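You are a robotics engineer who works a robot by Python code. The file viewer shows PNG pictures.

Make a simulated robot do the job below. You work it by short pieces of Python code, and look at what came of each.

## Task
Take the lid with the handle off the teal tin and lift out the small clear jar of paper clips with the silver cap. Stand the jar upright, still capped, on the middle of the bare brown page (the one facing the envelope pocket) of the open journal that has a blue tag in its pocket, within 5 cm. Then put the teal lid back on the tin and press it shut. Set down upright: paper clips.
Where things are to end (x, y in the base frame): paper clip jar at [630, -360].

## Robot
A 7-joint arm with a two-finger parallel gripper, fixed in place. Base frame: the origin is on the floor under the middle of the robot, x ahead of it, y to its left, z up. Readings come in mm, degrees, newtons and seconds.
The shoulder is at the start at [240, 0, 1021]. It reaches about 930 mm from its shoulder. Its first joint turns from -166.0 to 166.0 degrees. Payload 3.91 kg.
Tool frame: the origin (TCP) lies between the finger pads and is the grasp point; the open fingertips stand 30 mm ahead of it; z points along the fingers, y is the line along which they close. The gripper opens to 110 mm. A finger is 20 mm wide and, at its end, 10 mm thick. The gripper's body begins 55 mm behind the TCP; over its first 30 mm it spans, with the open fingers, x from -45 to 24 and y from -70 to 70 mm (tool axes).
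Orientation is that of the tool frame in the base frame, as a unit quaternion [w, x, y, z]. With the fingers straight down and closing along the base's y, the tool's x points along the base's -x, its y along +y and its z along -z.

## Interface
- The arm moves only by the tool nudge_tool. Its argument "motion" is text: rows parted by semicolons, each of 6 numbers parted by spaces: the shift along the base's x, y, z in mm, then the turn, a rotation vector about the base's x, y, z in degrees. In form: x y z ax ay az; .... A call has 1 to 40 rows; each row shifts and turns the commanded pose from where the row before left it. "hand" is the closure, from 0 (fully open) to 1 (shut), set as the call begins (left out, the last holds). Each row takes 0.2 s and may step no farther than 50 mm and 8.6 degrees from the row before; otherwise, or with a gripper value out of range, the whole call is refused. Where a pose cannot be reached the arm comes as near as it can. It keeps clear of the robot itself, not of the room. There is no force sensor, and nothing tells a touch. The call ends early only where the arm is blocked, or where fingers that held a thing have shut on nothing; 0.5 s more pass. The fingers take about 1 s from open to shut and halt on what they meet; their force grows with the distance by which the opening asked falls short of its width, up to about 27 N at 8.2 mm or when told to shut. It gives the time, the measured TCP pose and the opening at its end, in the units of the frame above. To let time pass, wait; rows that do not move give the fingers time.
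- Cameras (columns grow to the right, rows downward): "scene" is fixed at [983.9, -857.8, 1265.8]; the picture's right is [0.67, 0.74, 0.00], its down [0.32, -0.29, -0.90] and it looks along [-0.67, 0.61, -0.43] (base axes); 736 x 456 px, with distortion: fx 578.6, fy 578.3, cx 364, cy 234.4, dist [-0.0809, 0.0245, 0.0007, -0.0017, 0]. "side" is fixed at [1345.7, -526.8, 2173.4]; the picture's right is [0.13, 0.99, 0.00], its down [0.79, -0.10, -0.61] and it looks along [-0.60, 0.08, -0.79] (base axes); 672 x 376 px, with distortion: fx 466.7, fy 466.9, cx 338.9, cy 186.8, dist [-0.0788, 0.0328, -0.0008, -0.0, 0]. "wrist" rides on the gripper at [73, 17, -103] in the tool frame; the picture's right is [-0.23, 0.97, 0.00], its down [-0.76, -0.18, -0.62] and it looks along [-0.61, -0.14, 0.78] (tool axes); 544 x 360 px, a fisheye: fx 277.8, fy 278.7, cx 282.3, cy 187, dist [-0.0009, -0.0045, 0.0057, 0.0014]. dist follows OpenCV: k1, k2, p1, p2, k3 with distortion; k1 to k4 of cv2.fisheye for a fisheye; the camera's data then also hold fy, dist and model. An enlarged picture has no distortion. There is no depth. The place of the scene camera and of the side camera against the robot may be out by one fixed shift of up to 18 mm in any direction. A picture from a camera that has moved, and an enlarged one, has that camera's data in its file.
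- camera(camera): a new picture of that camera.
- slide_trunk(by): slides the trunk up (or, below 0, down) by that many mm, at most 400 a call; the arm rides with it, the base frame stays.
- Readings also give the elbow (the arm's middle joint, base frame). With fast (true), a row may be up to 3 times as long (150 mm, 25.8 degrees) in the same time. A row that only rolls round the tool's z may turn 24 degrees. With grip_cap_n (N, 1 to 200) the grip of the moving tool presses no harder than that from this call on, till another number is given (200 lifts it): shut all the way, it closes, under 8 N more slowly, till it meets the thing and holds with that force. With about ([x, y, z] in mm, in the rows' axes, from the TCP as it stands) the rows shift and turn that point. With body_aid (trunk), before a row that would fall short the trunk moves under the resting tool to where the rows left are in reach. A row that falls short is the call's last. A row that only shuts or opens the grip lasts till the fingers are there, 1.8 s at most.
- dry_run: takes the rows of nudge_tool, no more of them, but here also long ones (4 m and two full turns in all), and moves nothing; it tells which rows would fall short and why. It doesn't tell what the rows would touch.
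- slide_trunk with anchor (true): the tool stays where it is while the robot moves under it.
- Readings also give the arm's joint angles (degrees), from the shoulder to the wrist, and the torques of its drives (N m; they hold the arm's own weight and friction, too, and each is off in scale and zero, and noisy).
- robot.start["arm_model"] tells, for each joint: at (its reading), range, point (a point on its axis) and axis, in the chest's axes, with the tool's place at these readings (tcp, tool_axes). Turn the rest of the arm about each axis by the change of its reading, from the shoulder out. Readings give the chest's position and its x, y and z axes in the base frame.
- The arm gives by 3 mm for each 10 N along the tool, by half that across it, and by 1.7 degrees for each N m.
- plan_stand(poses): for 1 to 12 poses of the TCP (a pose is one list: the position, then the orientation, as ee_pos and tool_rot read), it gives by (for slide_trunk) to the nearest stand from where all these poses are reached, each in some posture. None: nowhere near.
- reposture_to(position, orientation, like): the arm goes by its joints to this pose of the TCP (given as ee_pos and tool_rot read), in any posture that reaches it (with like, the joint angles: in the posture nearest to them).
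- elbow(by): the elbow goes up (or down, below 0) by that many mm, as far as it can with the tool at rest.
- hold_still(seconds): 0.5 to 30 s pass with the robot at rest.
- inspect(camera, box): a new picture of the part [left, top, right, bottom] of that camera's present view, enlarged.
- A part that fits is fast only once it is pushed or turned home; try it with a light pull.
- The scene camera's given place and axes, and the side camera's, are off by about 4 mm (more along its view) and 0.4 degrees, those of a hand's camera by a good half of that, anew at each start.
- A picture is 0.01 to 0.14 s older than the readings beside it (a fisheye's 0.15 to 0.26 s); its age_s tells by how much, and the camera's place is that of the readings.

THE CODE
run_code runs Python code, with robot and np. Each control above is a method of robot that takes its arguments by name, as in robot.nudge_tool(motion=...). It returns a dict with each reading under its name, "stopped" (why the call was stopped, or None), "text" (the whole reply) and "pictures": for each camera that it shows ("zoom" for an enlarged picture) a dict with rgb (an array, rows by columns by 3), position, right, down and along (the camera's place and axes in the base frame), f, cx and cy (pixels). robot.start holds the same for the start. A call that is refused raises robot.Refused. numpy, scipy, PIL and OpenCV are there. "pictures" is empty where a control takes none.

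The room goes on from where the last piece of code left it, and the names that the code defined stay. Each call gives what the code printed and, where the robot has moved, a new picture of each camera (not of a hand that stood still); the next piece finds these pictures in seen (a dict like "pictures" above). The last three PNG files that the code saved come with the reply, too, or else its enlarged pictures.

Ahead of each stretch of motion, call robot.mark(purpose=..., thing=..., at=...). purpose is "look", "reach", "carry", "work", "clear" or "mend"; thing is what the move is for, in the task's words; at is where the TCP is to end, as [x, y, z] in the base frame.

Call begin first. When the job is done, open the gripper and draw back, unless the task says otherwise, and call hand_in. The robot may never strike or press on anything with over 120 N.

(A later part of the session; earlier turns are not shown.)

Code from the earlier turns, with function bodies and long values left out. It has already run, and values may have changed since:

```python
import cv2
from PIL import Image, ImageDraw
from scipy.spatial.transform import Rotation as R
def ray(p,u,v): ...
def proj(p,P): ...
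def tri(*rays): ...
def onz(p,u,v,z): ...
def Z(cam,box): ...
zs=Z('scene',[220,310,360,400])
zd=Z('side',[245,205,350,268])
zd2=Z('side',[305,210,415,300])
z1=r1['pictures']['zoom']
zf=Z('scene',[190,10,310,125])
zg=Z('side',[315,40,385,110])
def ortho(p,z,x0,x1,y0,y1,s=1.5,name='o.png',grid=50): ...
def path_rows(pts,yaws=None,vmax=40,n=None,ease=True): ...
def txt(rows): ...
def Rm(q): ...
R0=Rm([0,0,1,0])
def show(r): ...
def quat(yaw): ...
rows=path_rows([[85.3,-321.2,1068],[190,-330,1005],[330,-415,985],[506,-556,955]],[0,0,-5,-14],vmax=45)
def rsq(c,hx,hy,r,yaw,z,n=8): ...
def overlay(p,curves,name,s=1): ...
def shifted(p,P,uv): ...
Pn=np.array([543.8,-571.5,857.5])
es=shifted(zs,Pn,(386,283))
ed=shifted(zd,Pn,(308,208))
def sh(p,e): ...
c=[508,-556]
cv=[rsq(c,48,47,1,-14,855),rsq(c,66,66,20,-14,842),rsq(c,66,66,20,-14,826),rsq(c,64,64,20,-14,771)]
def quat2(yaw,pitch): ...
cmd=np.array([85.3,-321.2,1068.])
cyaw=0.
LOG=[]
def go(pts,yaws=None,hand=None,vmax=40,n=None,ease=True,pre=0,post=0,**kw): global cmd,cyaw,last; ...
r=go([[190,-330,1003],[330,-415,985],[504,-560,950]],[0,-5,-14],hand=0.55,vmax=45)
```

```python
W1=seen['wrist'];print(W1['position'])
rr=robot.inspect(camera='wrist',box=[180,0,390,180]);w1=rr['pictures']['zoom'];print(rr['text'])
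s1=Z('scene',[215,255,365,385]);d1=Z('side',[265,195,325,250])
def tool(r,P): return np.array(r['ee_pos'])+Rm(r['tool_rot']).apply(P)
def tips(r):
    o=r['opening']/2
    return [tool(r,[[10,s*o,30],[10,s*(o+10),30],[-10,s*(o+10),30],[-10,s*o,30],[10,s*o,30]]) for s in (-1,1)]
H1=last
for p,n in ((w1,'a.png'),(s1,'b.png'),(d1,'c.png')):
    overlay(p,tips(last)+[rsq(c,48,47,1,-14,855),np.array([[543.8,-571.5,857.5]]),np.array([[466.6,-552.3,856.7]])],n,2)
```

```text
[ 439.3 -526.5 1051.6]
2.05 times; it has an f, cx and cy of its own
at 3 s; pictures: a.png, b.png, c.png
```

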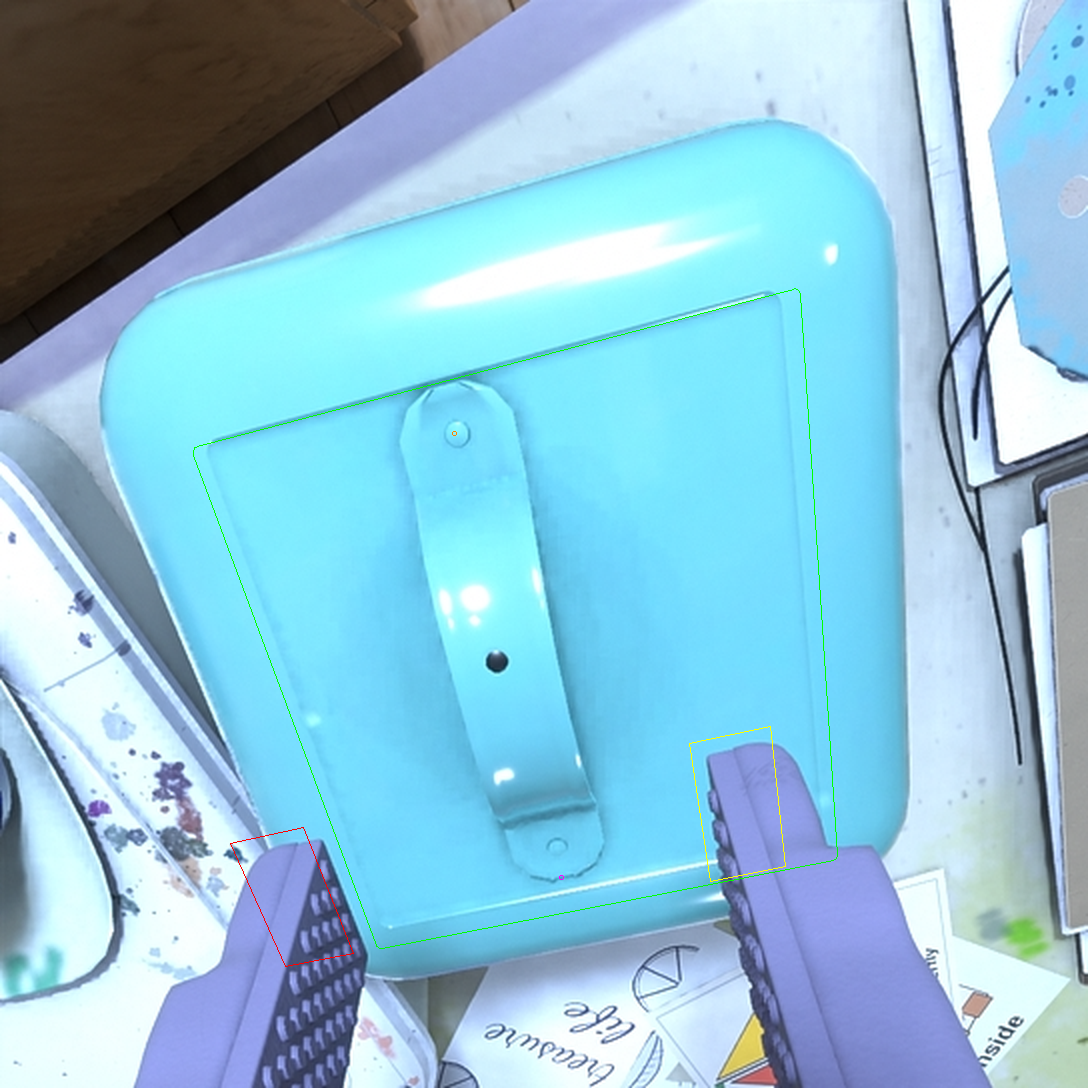

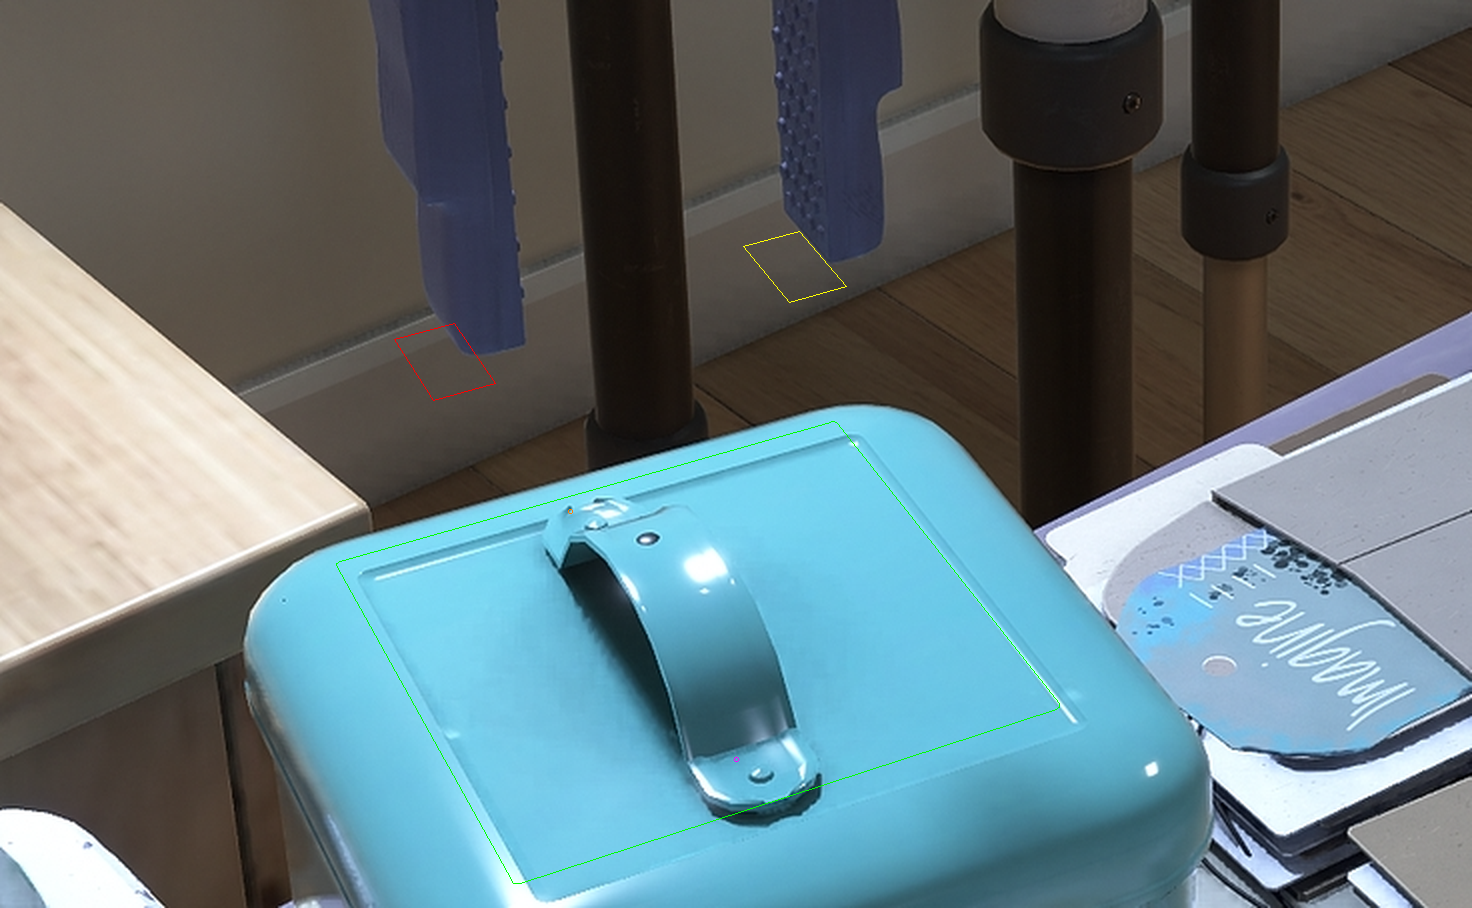

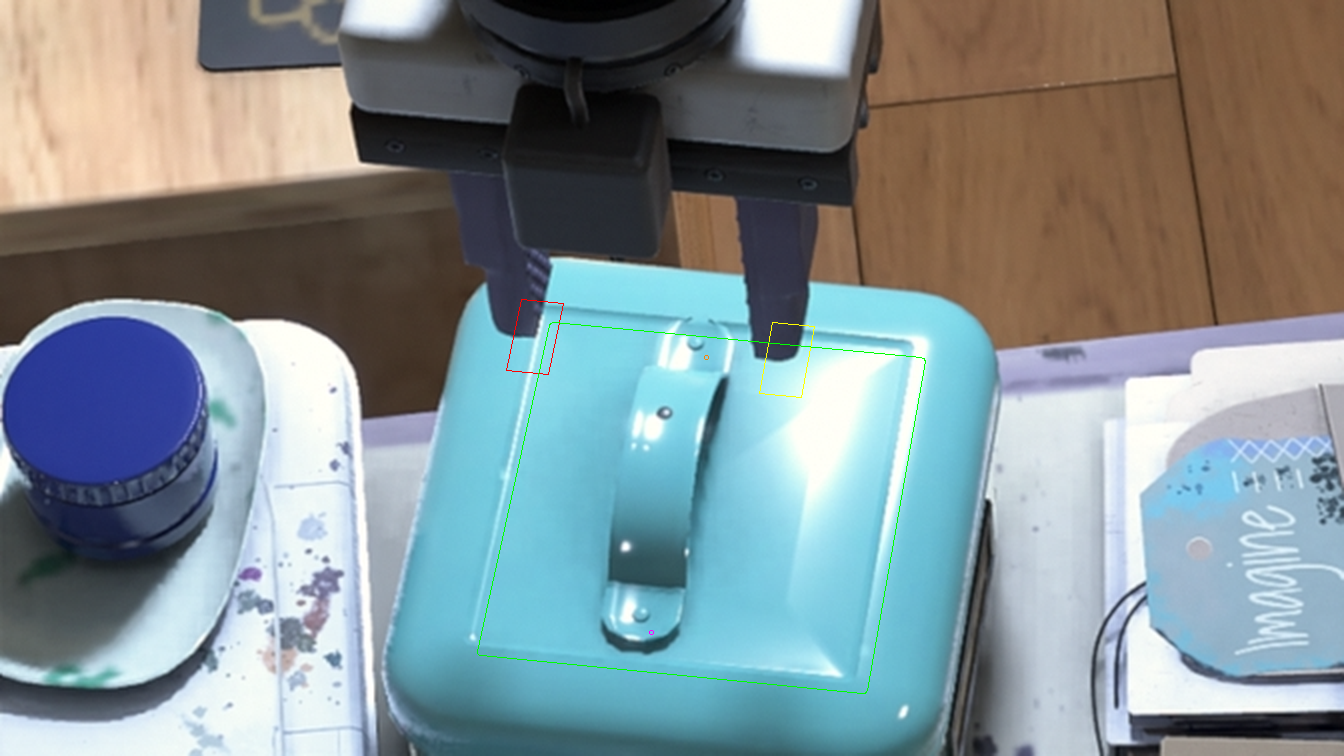

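```python
w2=Z('wrist',[370,10,530,175]);overlay(w2,[],'a.png',2)
s2=Z('scene',[330,285,570,456]);overlay(s2,[],'b.png',2)
overlay(zd2,[],'c.png',2)
```

```text
at 3 s; pictures: a.png, b.png, c.png
```

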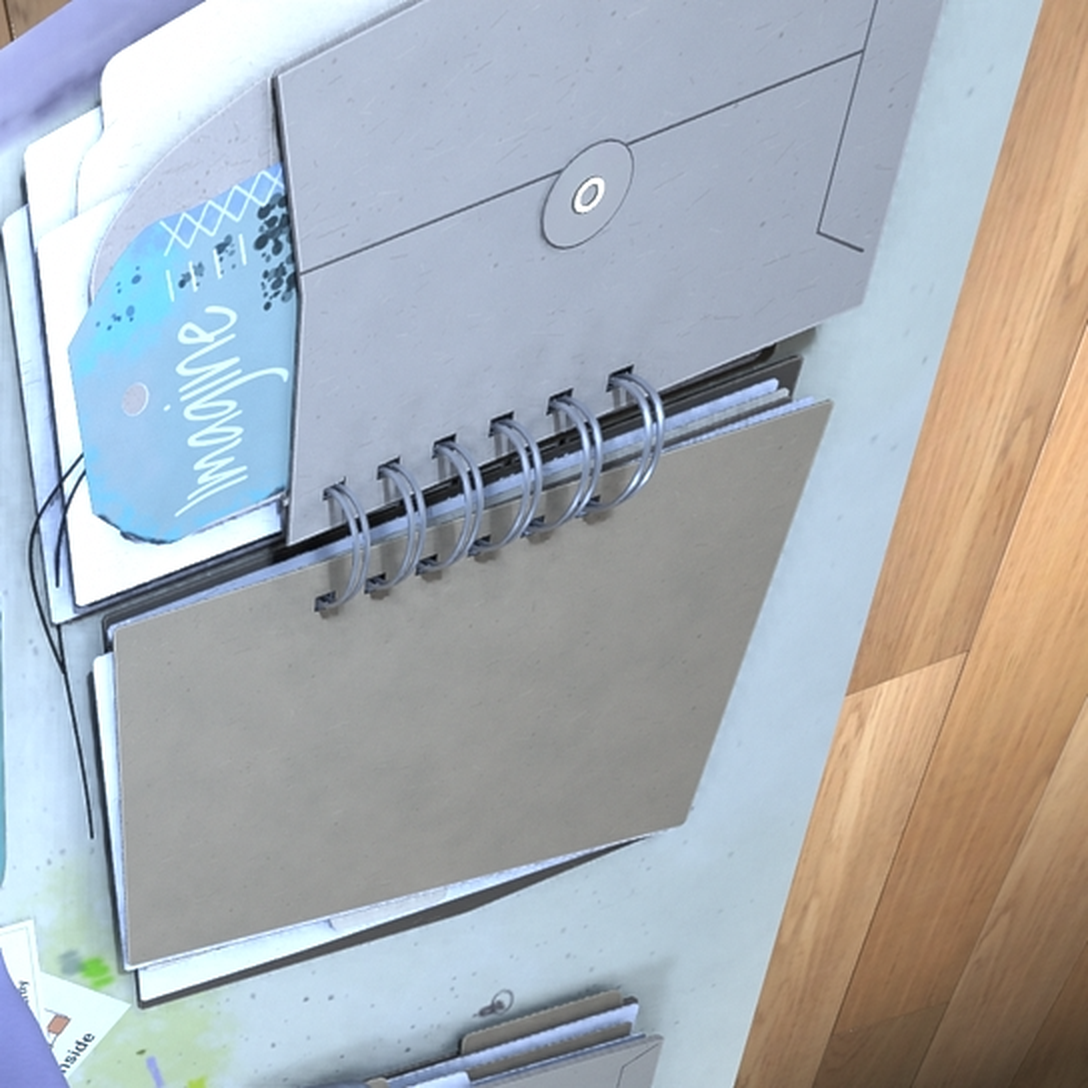

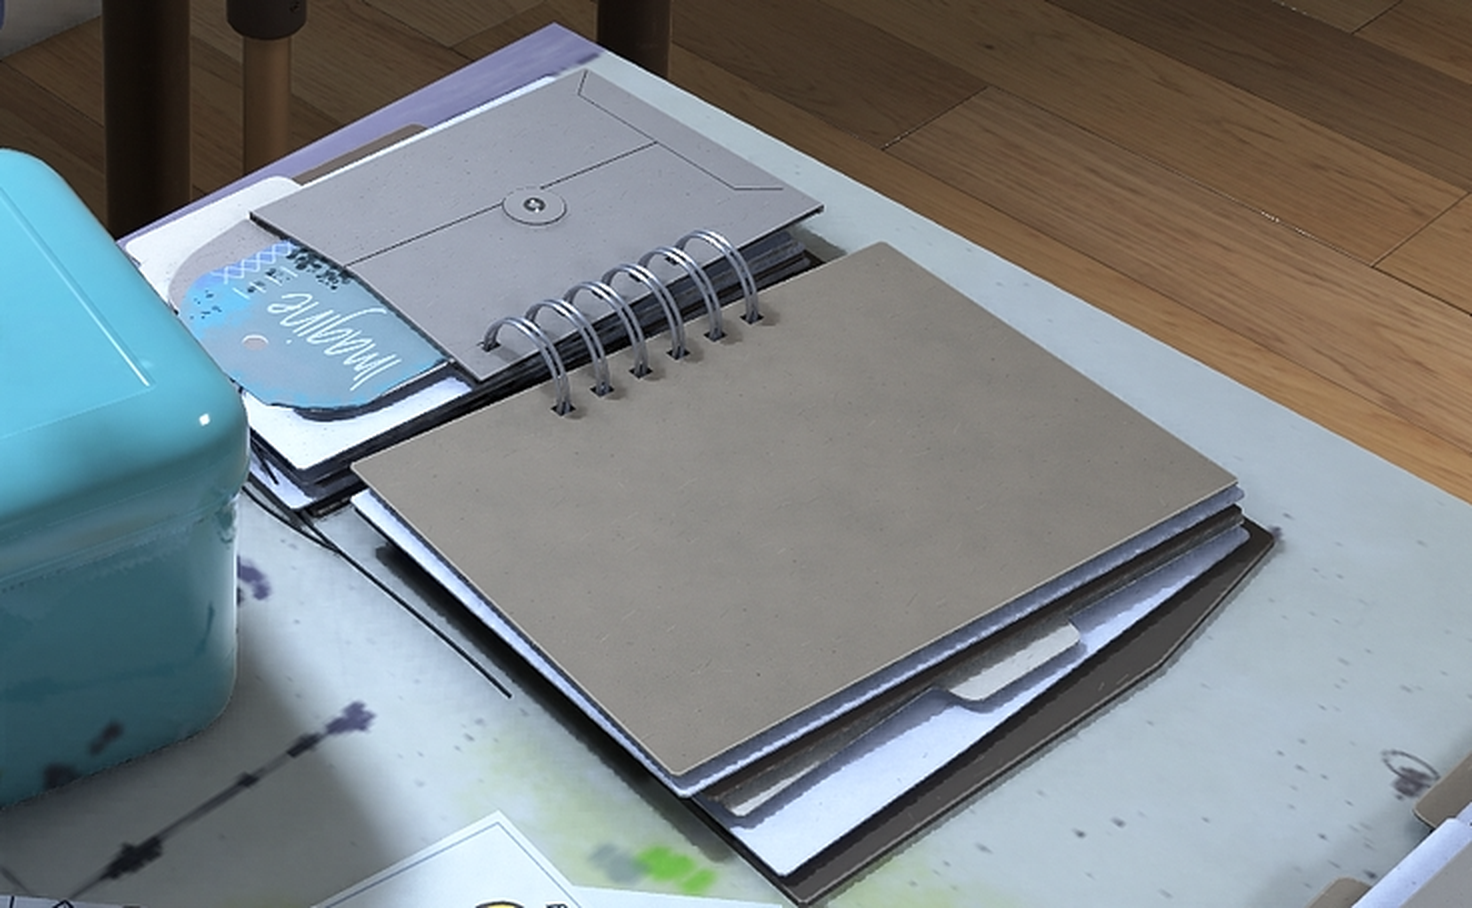

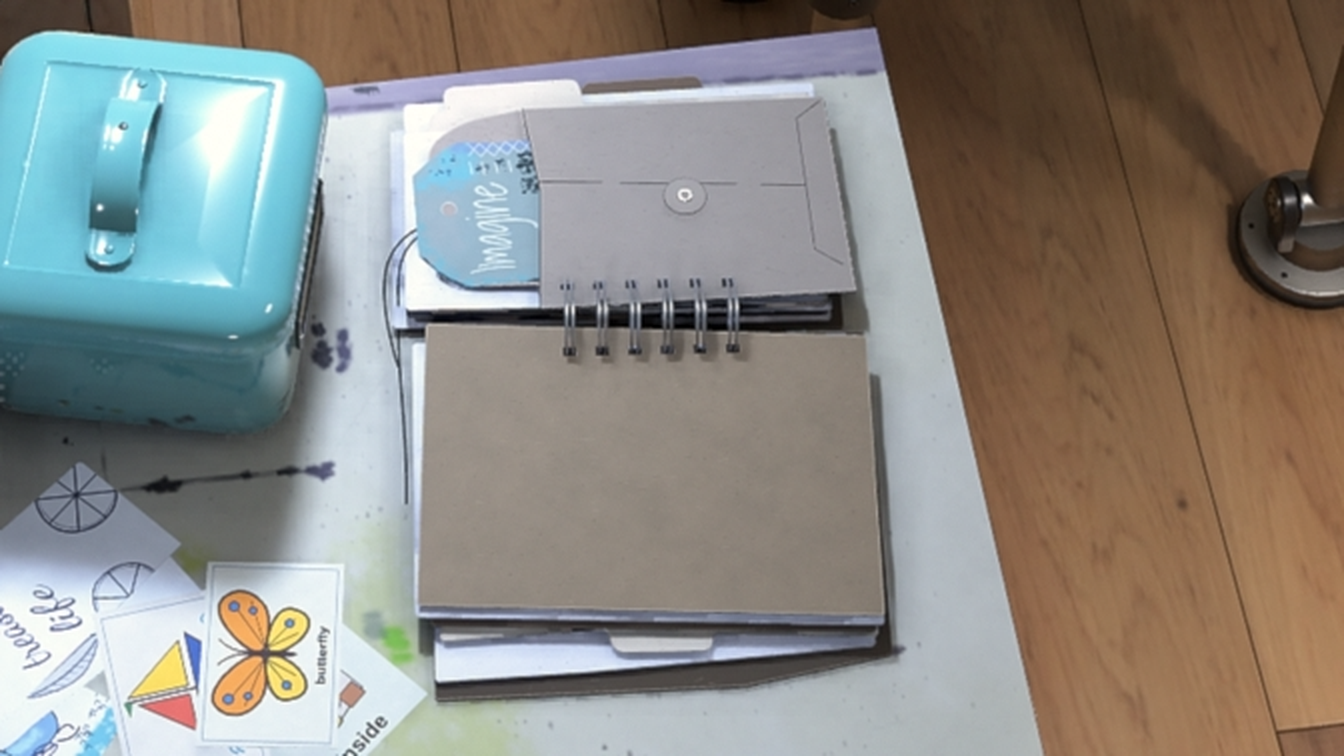

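```python
from scipy.optimize import least_squares
def h(u,v,s=2): return ((u+.5)/s-.5,(v+.5)/s-.5)
OBS=[] # name, cam, pic, uv, reading, sigma
def add(cam,p,rd,D,s=2,sig=1.):
    for k,uv in D.items(): OBS.append((k,cam,p,np.array(h(*uv,s)),rd,sig))
add('wrist',w1,H1,{'rf':(457,433),'rn':(556,847),'dot':(497,661)})
add('wrist',w1,H1,{'pFL':(208,441),'pFR':(778,291),'pNL':(386,930)},sig=2)
add('scene',s1,None,{'rf':(596,524),'rn':(761,774),'dot':(648,539)})
add('scene',s1,None,{'pFL':(359,571),'pFR':(862,433),'pNR':(1084,722),'pNL':(537,900)},sig=2)
add('side',d1,None,{'rf':(695,343),'rn':(641,614),'dot':(665,412)})
add('side',d1,None,{'pFL':(540,308),'pFR':(913,342),'pNR':(857,677),'pNL':(468,641)},sig=2)
add('wrist',w2,H1,{'gFL':(114,626),'gFR':(833,399),'gNR':(686,823),'gNL':(129,966),'btn':(589,194),'hole':(135,399),'string':(92,838),'env':(278,76),'env2':(863,303),'card':(32,921)})
add('scene',s2,None,{'gFL':(350,464),'gFR':(883,241),'gNR':(1240,481),'gNL':(676,776),'btn':(534,205),'hole':(256,342),'string':(510,696),'env':(251,212),'env2':(822,205),'card':(498,811)})
add('side',zd2,None,{'gFL':(426,323),'gFR':(864,334),'gNR':(884,613),'gNL':(419,605),'btn':(684,194),'hole':(449,209),'string':(406,504),'env':(524,109),'env2':(856,291),'card':(344,564)})
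FIX={}
FIX['tA']=tool(H1,[10,-25,30]);FIX['tB']=tool(H1,[-10,-25,30]);FIX['tC']=tool(H1,[10,25,30]);FIX['tD']=tool(H1,[-10,25,30])
add('wrist',w1,H1,{'tA':(322,840),'tB':(367,962),'tC':(706,753)},sig=2.5)
add('scene',s1,None,{'tB':(525,344),'tD':(829,263),'tC':(784,210)},sig=2.5)
add('side',d1,None,{'tB':(538,338),'tD':(752,357)},sig=2)
FIX['sL']=tool(robot.start,[-10,-55.2,30]);FIX['sR']=tool(robot.start,[-10,55.2,30])
add('scene',zf,None,{'sL':(280,367),'sR':(489,333)},s=1,sig=2.5)
add('side',zg,None,{'sL':(250,316)},s=1,sig=2.5)
def corr(cam,p,rd,x):
    q=dict(p)
    i={'scene':3,'side':9,'wrist':15}[cam]
    t=x[i:i+3];w=x[i+3:i+6]
    if cam=='wrist':
        M=Rm(rd['tool_rot']);t=M.apply(t);w=M.apply(w)
    else: t=t+x[:3]
    M=R.from_rotvec(w,degrees=True)
    q['position']=p['position']+t
    for k in ('right','down','along'): q[k]=M.apply(p[k])
    return q
def BA():
    global CAL,PT
    names=sorted({o[0] for o in OBS}-set(FIX))
    P0=[tri(*[ray(o[2],*o[3]) for o in OBS if o[0]==k])[0] for k in names]
    sg=np.r_[[9]*3,[4]*3,[.3]*3,[4]*3,[.3]*3,[2]*3,[.2]*3]
    def f(x):
        P=dict(zip(names,x[21:].reshape(-1,3)));P.update(FIX)
        return np.r_[x[:21]/sg,np.concatenate([(proj(corr(cm,p,rd,x),P[k])[0]-uv)/s for k,cm,p,uv,rd,s in OBS])]
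    s=least_squares(f,np.r_[np.zeros(21),np.ravel(P0)],loss='soft_l1',f_scale=2)
    CAL=s.x[:21];PT=dict(zip(names,s.x[21:].reshape(-1,3)))
    print(np.round(CAL,2).tolist());e=f(s.x)[21:].reshape(-1,2);print('rms',np.sqrt((e**2).mean()))
    for o,ee in zip(OBS,e):
        if np.abs(ee).max()>2: print('big',o[0],o[1],ee)
    for k in names: print(k,PT[k])
BA()
def C(cam,p,rd=None): return corr(cam,p,rd or last,CAL)
```

```text
[-3.25, -1.91, -8.95, -2.31, -1.18, -0.15, -0.09, 0.09, -0.02, 1.62, 0.8, -1.46, -0.06, -0.15, -0.23, 2.14, -1.11, -1.25, -0.05, 0.07, 0.21]
rms 0.39307885412122584
btn [ 503.2 -335.3  774.3]
card [ 644.1 -494.6  758.5]
dot [ 496.1 -562.3  863.8]
env [ 451.5 -396.2  773.5]
env2 [ 556.5 -272.5  772.1]
gFL [ 547.8 -449.1  771.5]
gFR [ 577.5 -272.9  770.8]
gNL [ 671.6 -467.9  771. ]
gNR [ 699.7 -288.3  770.1]
hole [ 495.3 -433.6  771.8]
pFL [ 448.3 -591.   845.4]
pFR [ 471.4 -500.5  844.9]
pNL [ 541.9 -615.   845.4]
pNR [ 563.1 -523.4  843.6]
rf [ 465.6 -553.8  846.9]
rn [ 540.8 -572.8  846.3]
string [ 620.9 -466.7  757.8]
at 3 s; pictures: none, as the robot has not moved
```

```python
robot.mark(purpose='reach',thing='lid with the handle',at=[503,-563,879])
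go([[503,-562.4,879.5]],[-14.4],vmax=22)
def grip(hand,n=1,**kw):
    global last
    last=robot.nudge_tool(motion=txt([[0]*6]*n),hand=hand,**kw);LOG.append(last);show(last);return last
sA0=Z('scene',[200,290,400,456]);dA0=Z('side',[245,205,350,268])
G1=grip(1.0)
sA=Z('scene',[200,290,400,456]);dA=Z('side',[245,205,350,268]);WA=robot.camera(camera='wrist')['pictures']['wrist']
overlay(sA,[],'a.png',2);overlay(WA,[],'b.png',2)
```

```text
stopped None t 4.9 pos [502.1, -563.4, 881.0] rot [0.0, 0.0, -14.25] open 50.0
 q [29.1, 95.8, 88.0, 71.6, 85.2, 93.8, 93.2] tau [-1.22, 19.46, -8.6, 0.13, -0.11, -0.22, -0.07] elbow [535.8, -206.7, 1058.4] chest [139.1, -0.3, 1019.8]
stopped None t 6.1 pos [502.3, -563.4, 881.3] rot [0.0, 0.0, -14.25] open 17.7
 q [29.1, 95.9, 88.0, 71.6, 85.2, 93.8, 93.2] tau [-0.72, 18.85, -8.33, 0.2, -0.19, -0.15, 0.03] elbow [535.8, -206.7, 1058.4] chest [139.1, -0.3, 1019.8]
at 6 s; pictures: scene, wrist, side, a.png, b.png
```

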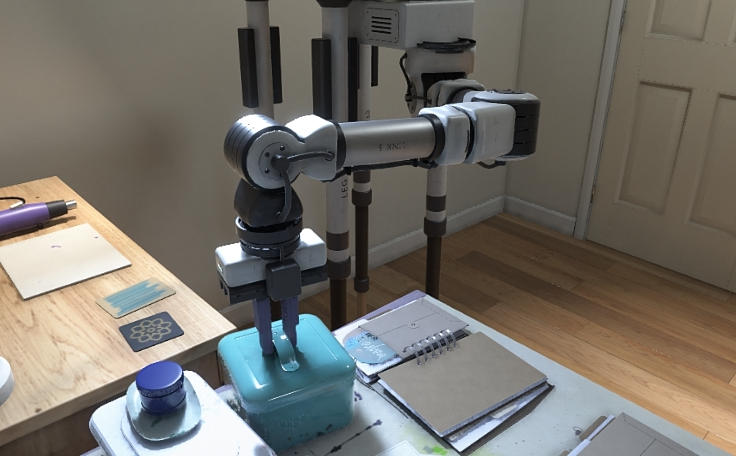

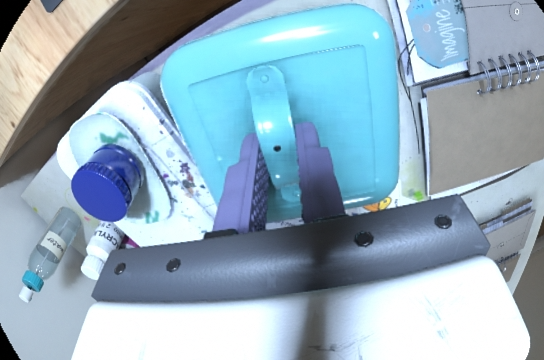

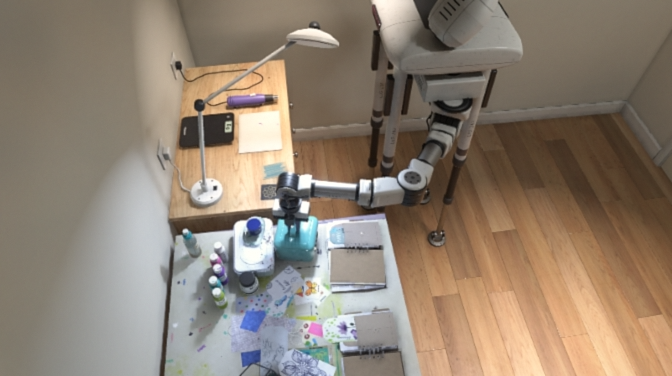

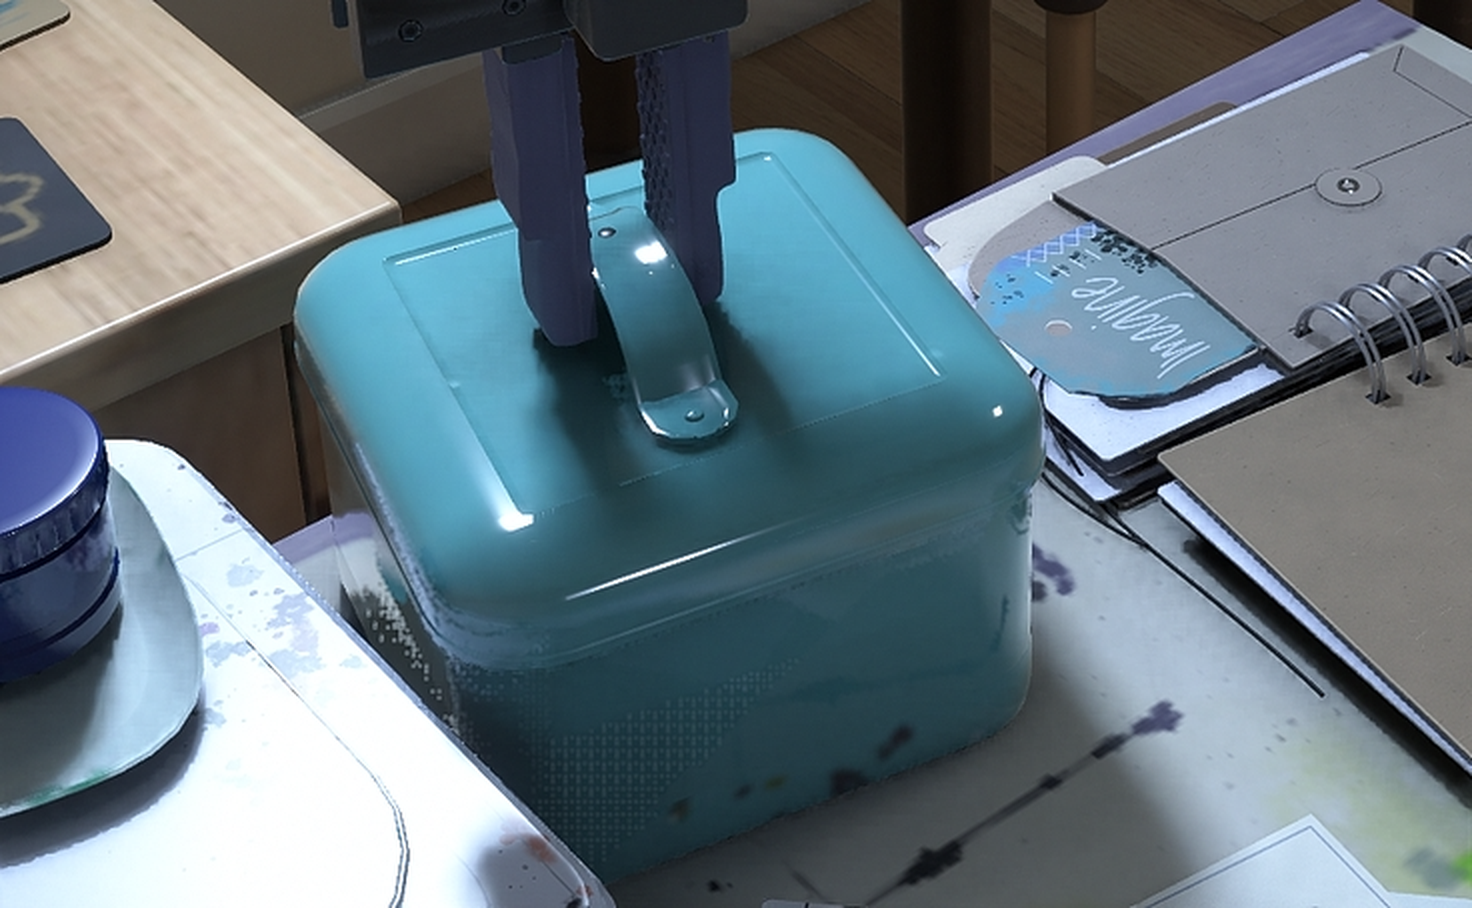

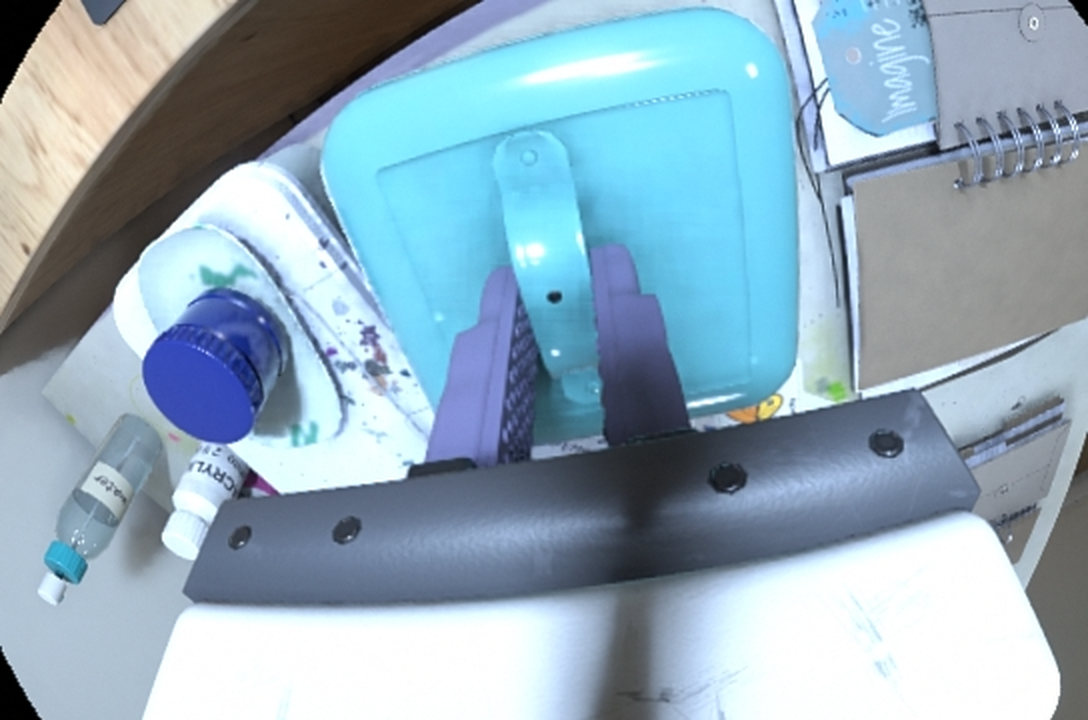

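```python
wA=Z('wrist',[150,0,410,225]);cmdA=cmd.copy()
robot.mark(purpose='work',thing='lid with the handle',at=[503,-562,905])
L1=go([[503,-562.4,905]],vmax=8)
sB=Z('scene',[200,290,400,456]);dB=Z('side',[245,205,350,268])
overlay(sB,[],'a.png',2);overlay(dB,[],'b.png',2)
```

```text
stopped None t 7.7 pos [503.1, -563.3, 907.4] rot [0.0, 0.0, -14.25] open 17.7
 q [29.4, 97.8, 86.7, 70.5, 83.8, 95.8, 93.8] tau [-0.77, 20.07, -8.93, -0.47, -0.15, -0.15, 0.05] elbow [535.7, -208.0, 1071.6] chest [139.2, -0.4, 1019.8]
at 8 s; pictures: scene, wrist, side, a.png, b.png
```

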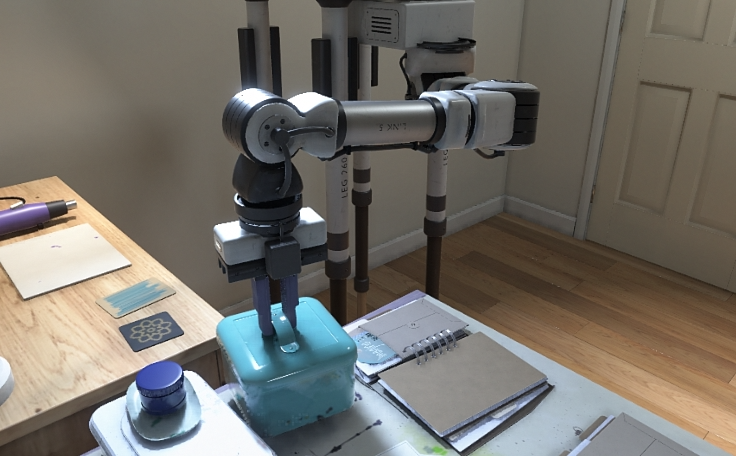

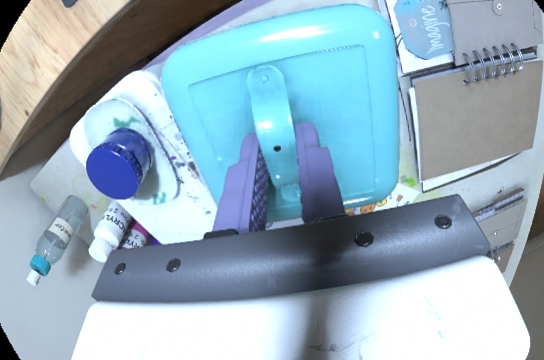

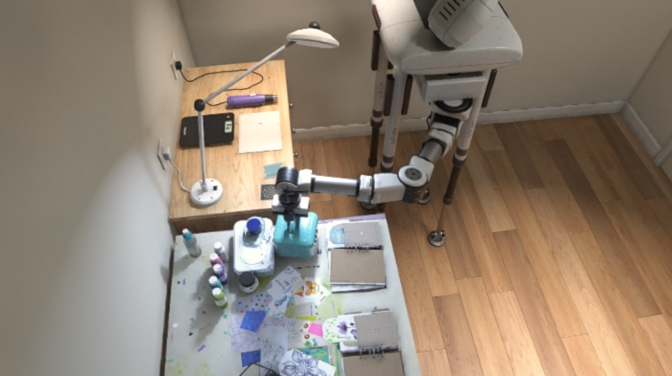

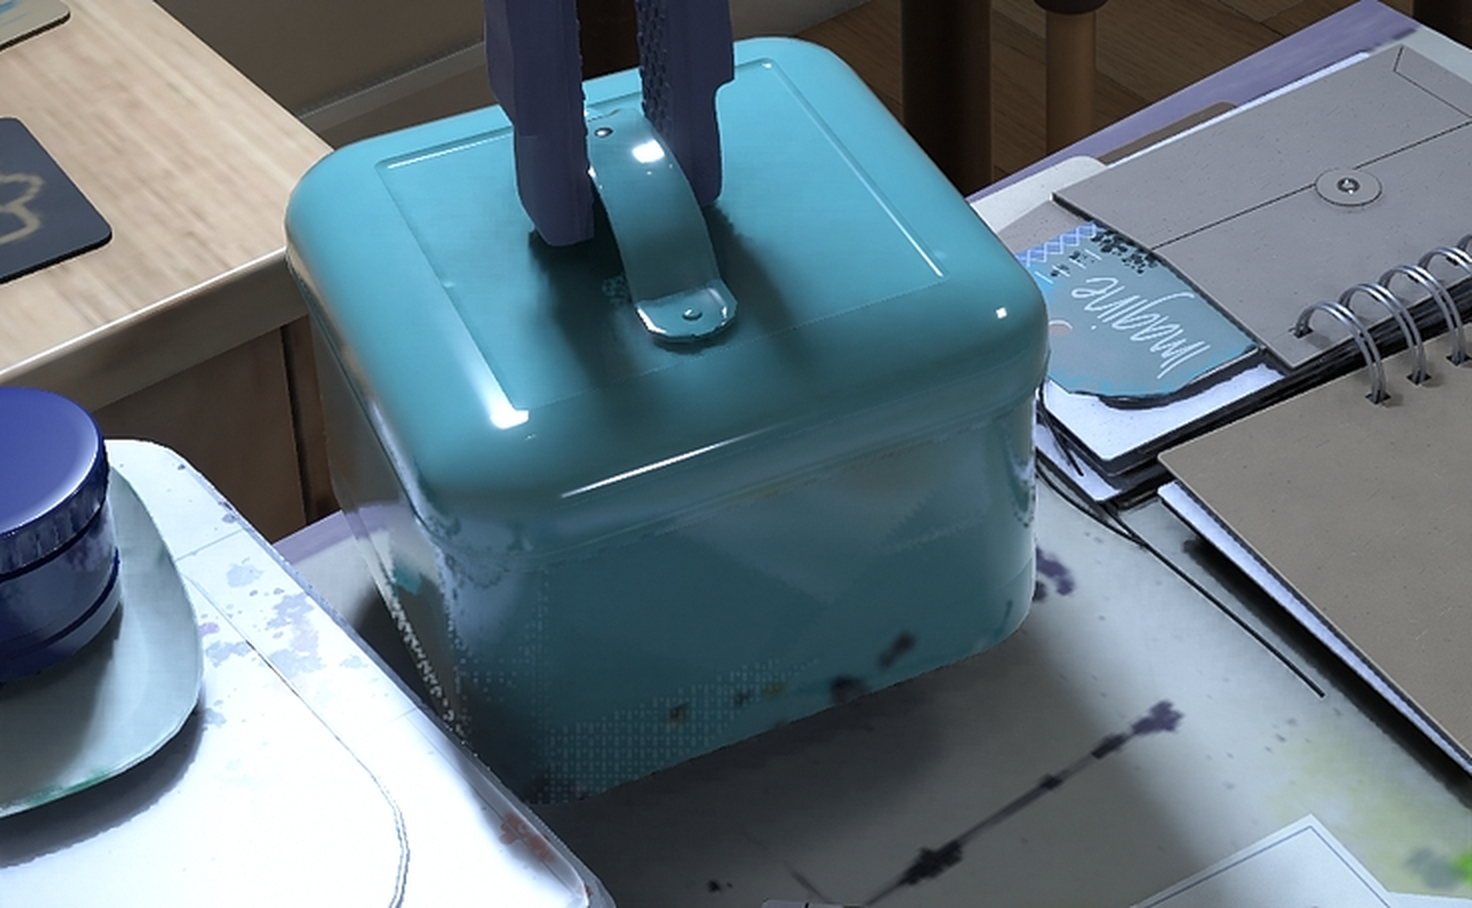

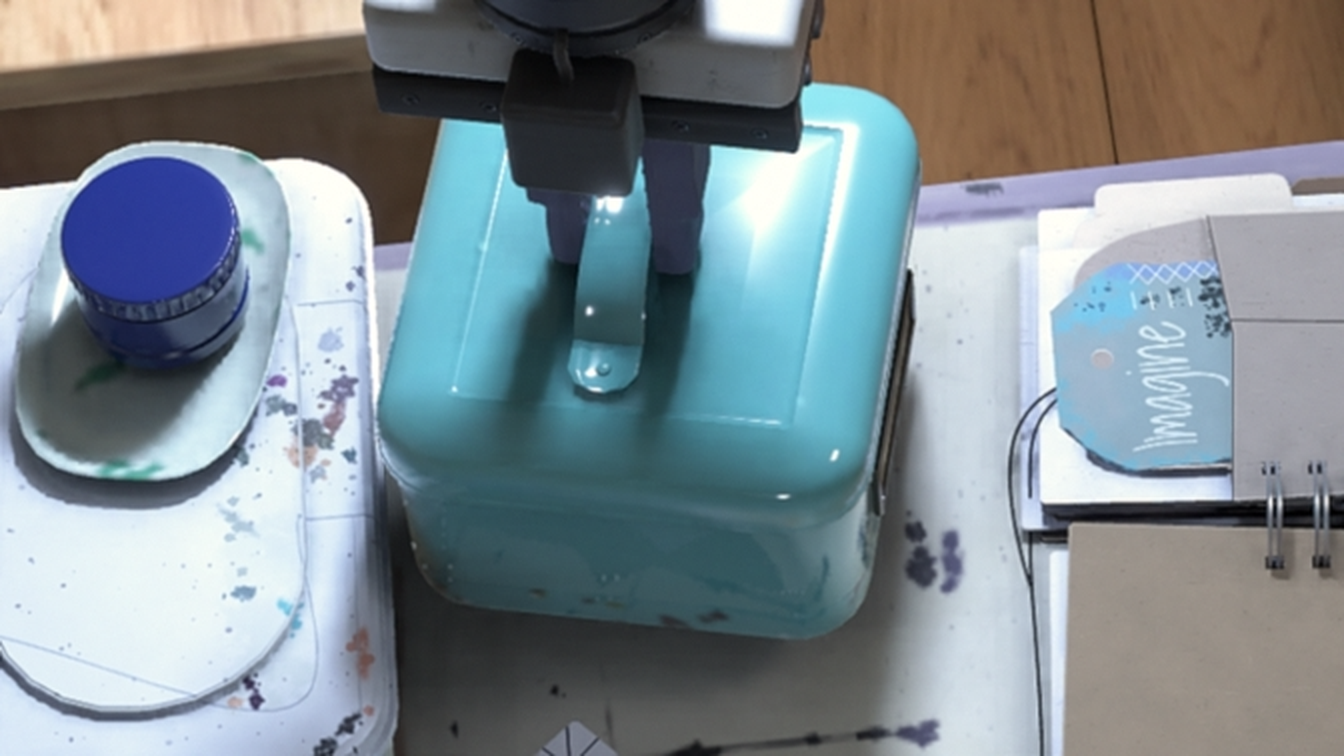

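```python
def match(pa,pb,uv,w=14,sr=70):
    u,v=int(round(uv[0])),int(round(uv[1]))
    A=cv2.cvtColor(pa['rgb'],cv2.COLOR_RGB2GRAY).astype(np.float32);B=cv2.cvtColor(pb['rgb'],cv2.COLOR_RGB2GRAY).astype(np.float32)
    T=A[v-w:v+w+1,u-w:u+w+1];u0,v0=max(0,u-sr-w),max(0,v-sr-w)
    M=cv2.matchTemplate(B[v0:v+sr+w+1,u0:u+sr+w+1],T,cv2.TM_CCOEFF_NORMED)
    j,i=np.unravel_index(M.argmax(),M.shape)
    def sub(a,b,c): return .5*(a-c)/(a-2*b+c)
    di=sub(*M[j,i-1:i+2]) if 0<i<M.shape[1]-1 else 0;dj=sub(*M[j-1:j+2,i]) if 0<j<M.shape[0]-1 else 0
    return np.array([u0+i+di+w+uv[0]-u,v0+j+dj+w+uv[1]-v]),float(M.max())
ax=np.array([np.cos(np.radians(-14.25)),np.sin(np.radians(-14.25)),0]);ay=np.array([-ax[1],ax[0],0])
def onplane(p,uv,P0,n):
    o,d=ray(p,*uv);return o+d*((P0-o)@n)/(d@n)
cen=np.array([505.8,-559.3,0])
for nm,uv,off in (('spot',h(897,738),65.5),('spot2',h(680,808),65.5),('rivet',h(694,416),37.5),('dot',h(606,232),-8.5)):
    m,q=match(sA,sB,uv,w=9)
    a=onplane(C('scene',sA),uv,cen+off*ax,ax);b=onplane(C('scene',sB),m,cen+off*ax,ax);print(nm,round(q,2),a,b-a)
rr=robot.camera(camera='wrist');print(rr.keys(),rr['text'])
z=Z('side',[300,215,335,260]);overlay(z,[],'a.png',2)
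z=Z('scene',[290,330,375,420]);overlay(z,[],'b.png',2)
z=Z('scene',[205,315,300,440]);overlay(z,[],'c.png',2)
```

```text
spot 0.97 [ 575.3 -551.7  768. ] [ 0.3  1.1 25.3]
spot2 0.72 [ 563.1 -599.7  771.3] [ 0.3  1.  25.3]
rivet 0.9 [ 540.6 -574.8  846.2] [ 0.3  1.1 25.4]
dot 0.84 [ 495.7 -564.6  864. ] [ 0.3  1.  25.4]
dict_keys(['stopped', 'text', 'taken', 'pictures']) taken
at 8 s; pictures: a.png, b.png, c.png
```

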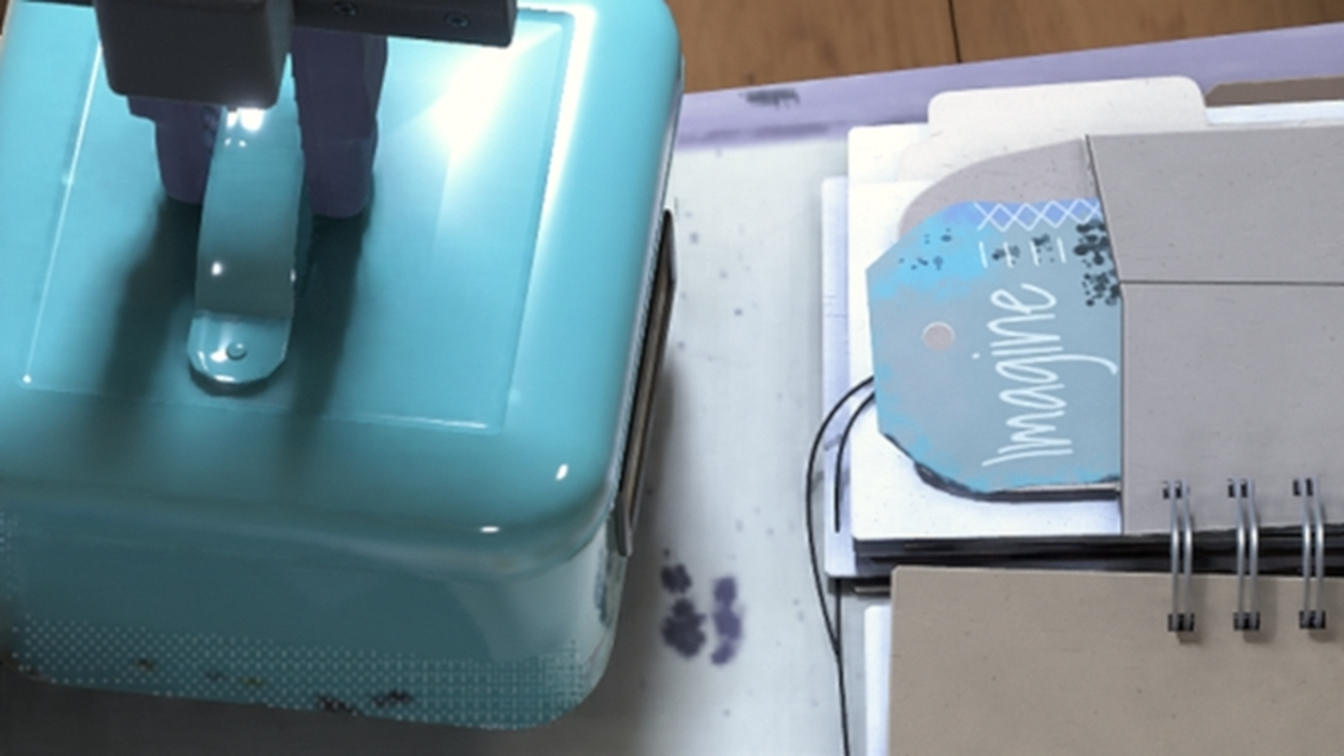

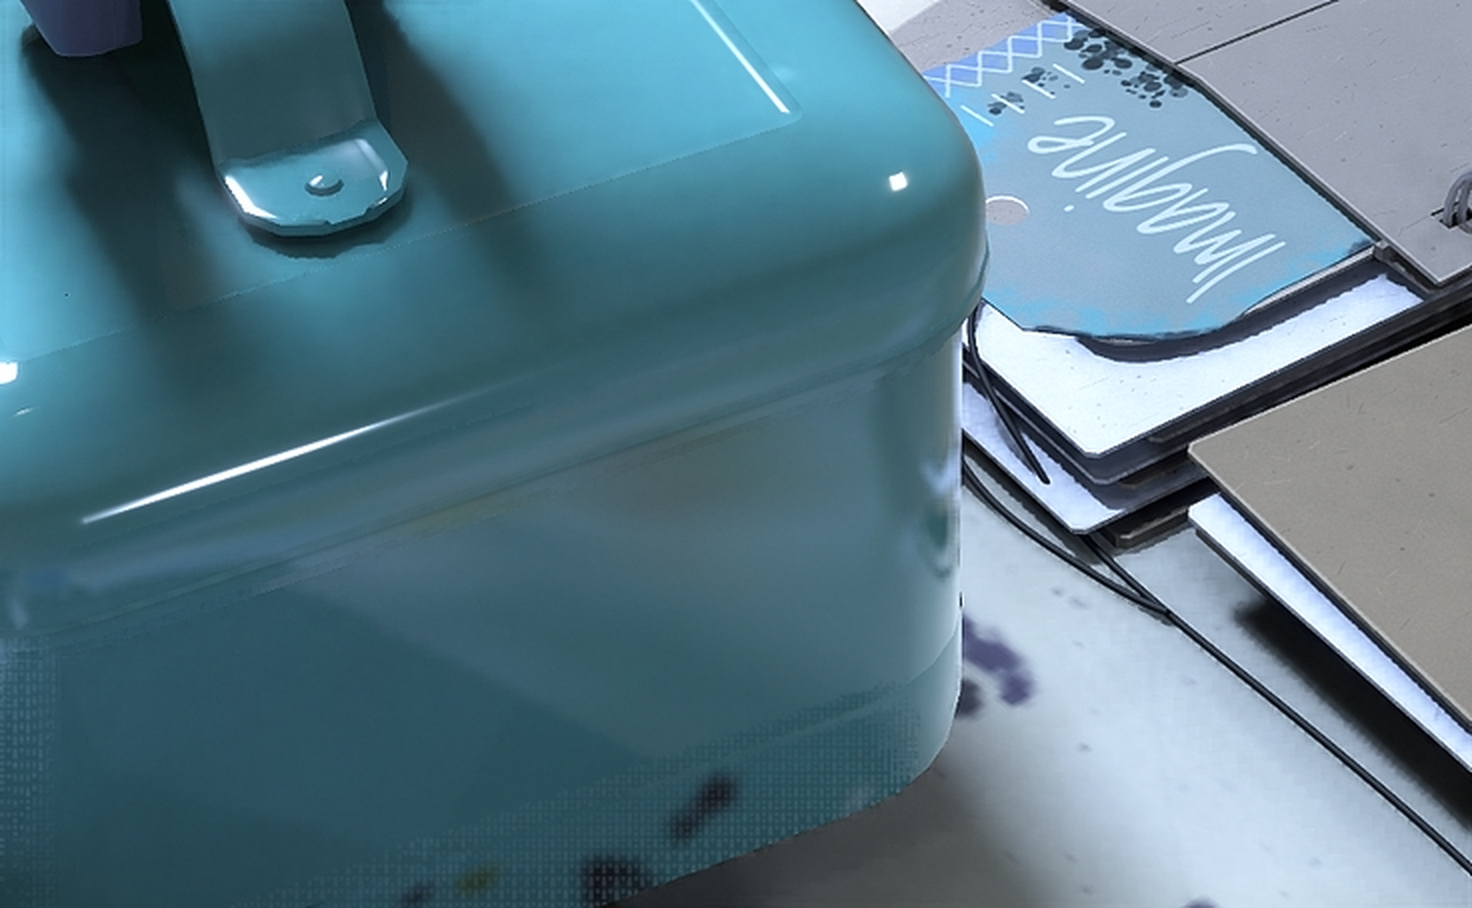

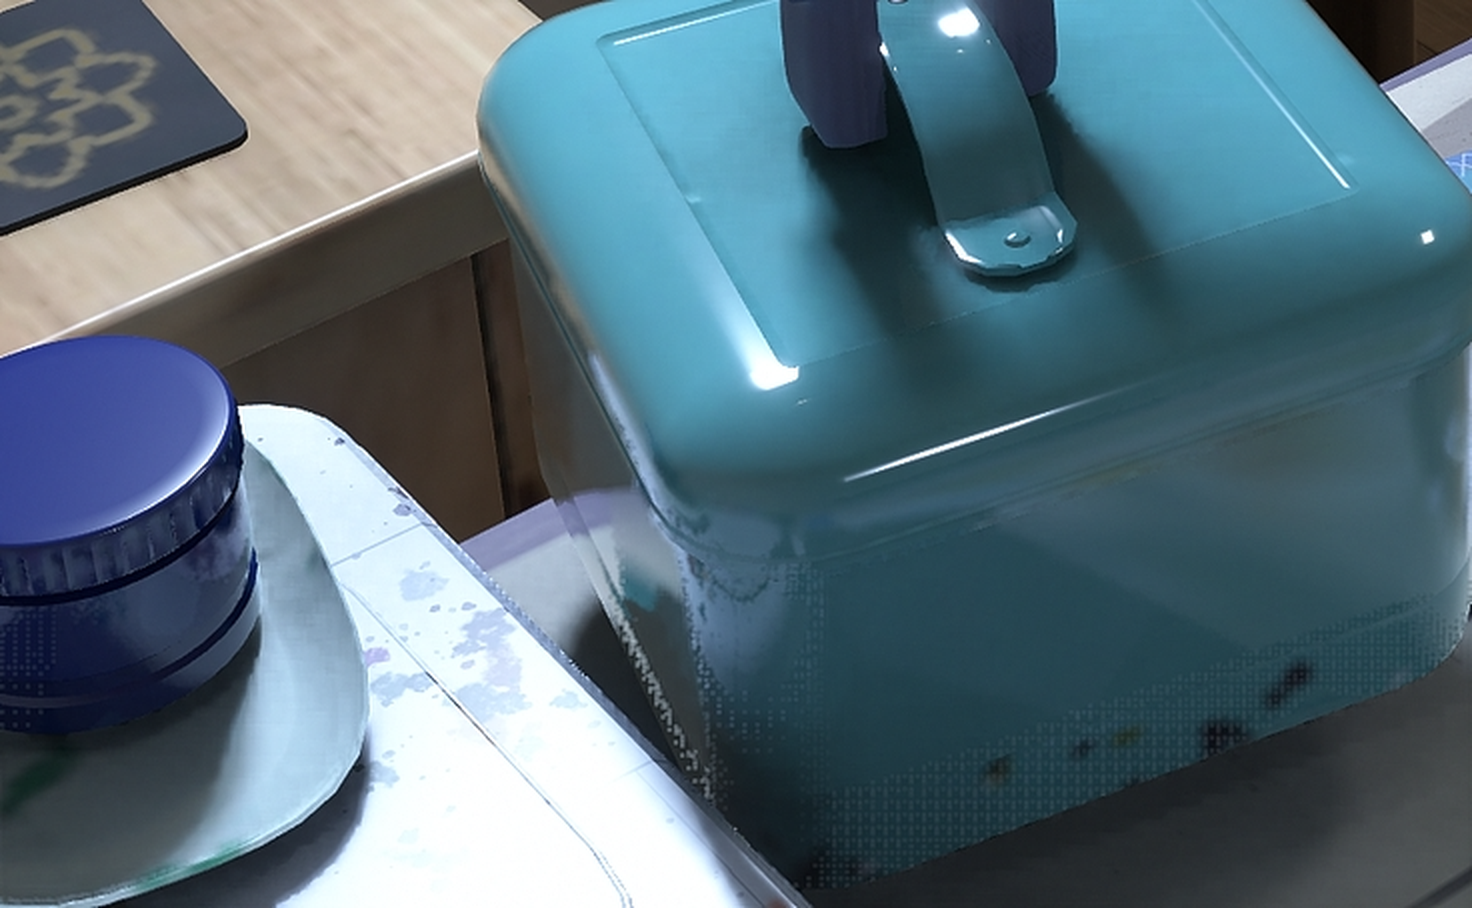

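```python
cR=R.from_euler('z',cyaw,degrees=True)
def goP(poses,hand=None,dry=False,**kw):
    global cmd,cR,last
    rows=[];p0,r0=cmd,cR
    for p,r in poses:
        rows.append(list(np.array(p)-p0)+list((r*r0.inv()).as_rotvec(degrees=True)));p0,r0=np.array(p,float),r
    m='; '.join(' '.join('%.3f'%x for x in r) for r in rows)
    if dry: print(m);print(robot.dry_run(motion=m)['text']);return
    a=dict(motion=m,**kw)
    if hand is not None: a['hand']=hand
    last=robot.nudge_tool(**a);LOG.append(last);cmd,cR=p0,r0;show(last);return last
RA=cR
def about(p,r,piv,axis,deg):
    M=R.from_rotvec(np.array(axis)*deg,degrees=True);return piv+M.apply(p-piv),M*r
piv=cmdA-25*ay+[0,0,-56]
poses=[(cmdA+[0,0,dz],RA) for dz in (18,9,3,0)]+[about(cmdA,RA,piv,ax,a) for a in (1,2,3,4,5,6)]
robot.mark(purpose='work',thing='lid with the handle',at=[float(v) for v in poses[-1][0]])
goP(poses)
sC=Z('scene',[200,290,400,456]);dC=Z('side',[245,205,350,268])
overlay(sC,[],'a.png',2);overlay(dC,[],'b.png',2)
def track(pb):
    for nm,uv,off in (('spot',h(897,738),65.5),('spot2',h(680,808),65.5),('rivet',h(694,416),37.5),('dot',h(606,232),-8.5)):
        m,q=match(sA,pb,uv,w=9)
        a=onplane(C('scene',sA),uv,cen+off*ax,ax);b=onplane(C('scene',pb),m,cen+off*ax,ax);print(nm,round(q,2),a,b-a)
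track(sC)
```

```text
stopped None t 10.2 pos [502.0, -570.4, 883.1] rot [5.63, -0.8, -14.37] open 17.7
 q [34.1, 97.0, 90.0, 64.4, 84.3, 98.8, 95.9] tau [-0.69, 19.91, -7.3, -0.26, -0.29, 0.13, 0.04] elbow [516.0, -226.5, 1066.5] chest [139.1, -0.3, 1019.8]
spot 0.97 [ 575.3 -551.7  768. ] [0.5 2.  3.9]
spot2 0.83 [ 563.1 -599.7  771.3] [0.4 1.7 1.3]
rivet 0.6 [ 540.6 -574.8  846.2] [-0.6 -2.5  2.5]
dot 0.65 [ 495.7 -564.6  864. ] [-0.9 -3.5  2.4]
at 10 s; pictures: scene, wrist, side, a.png, b.png
```

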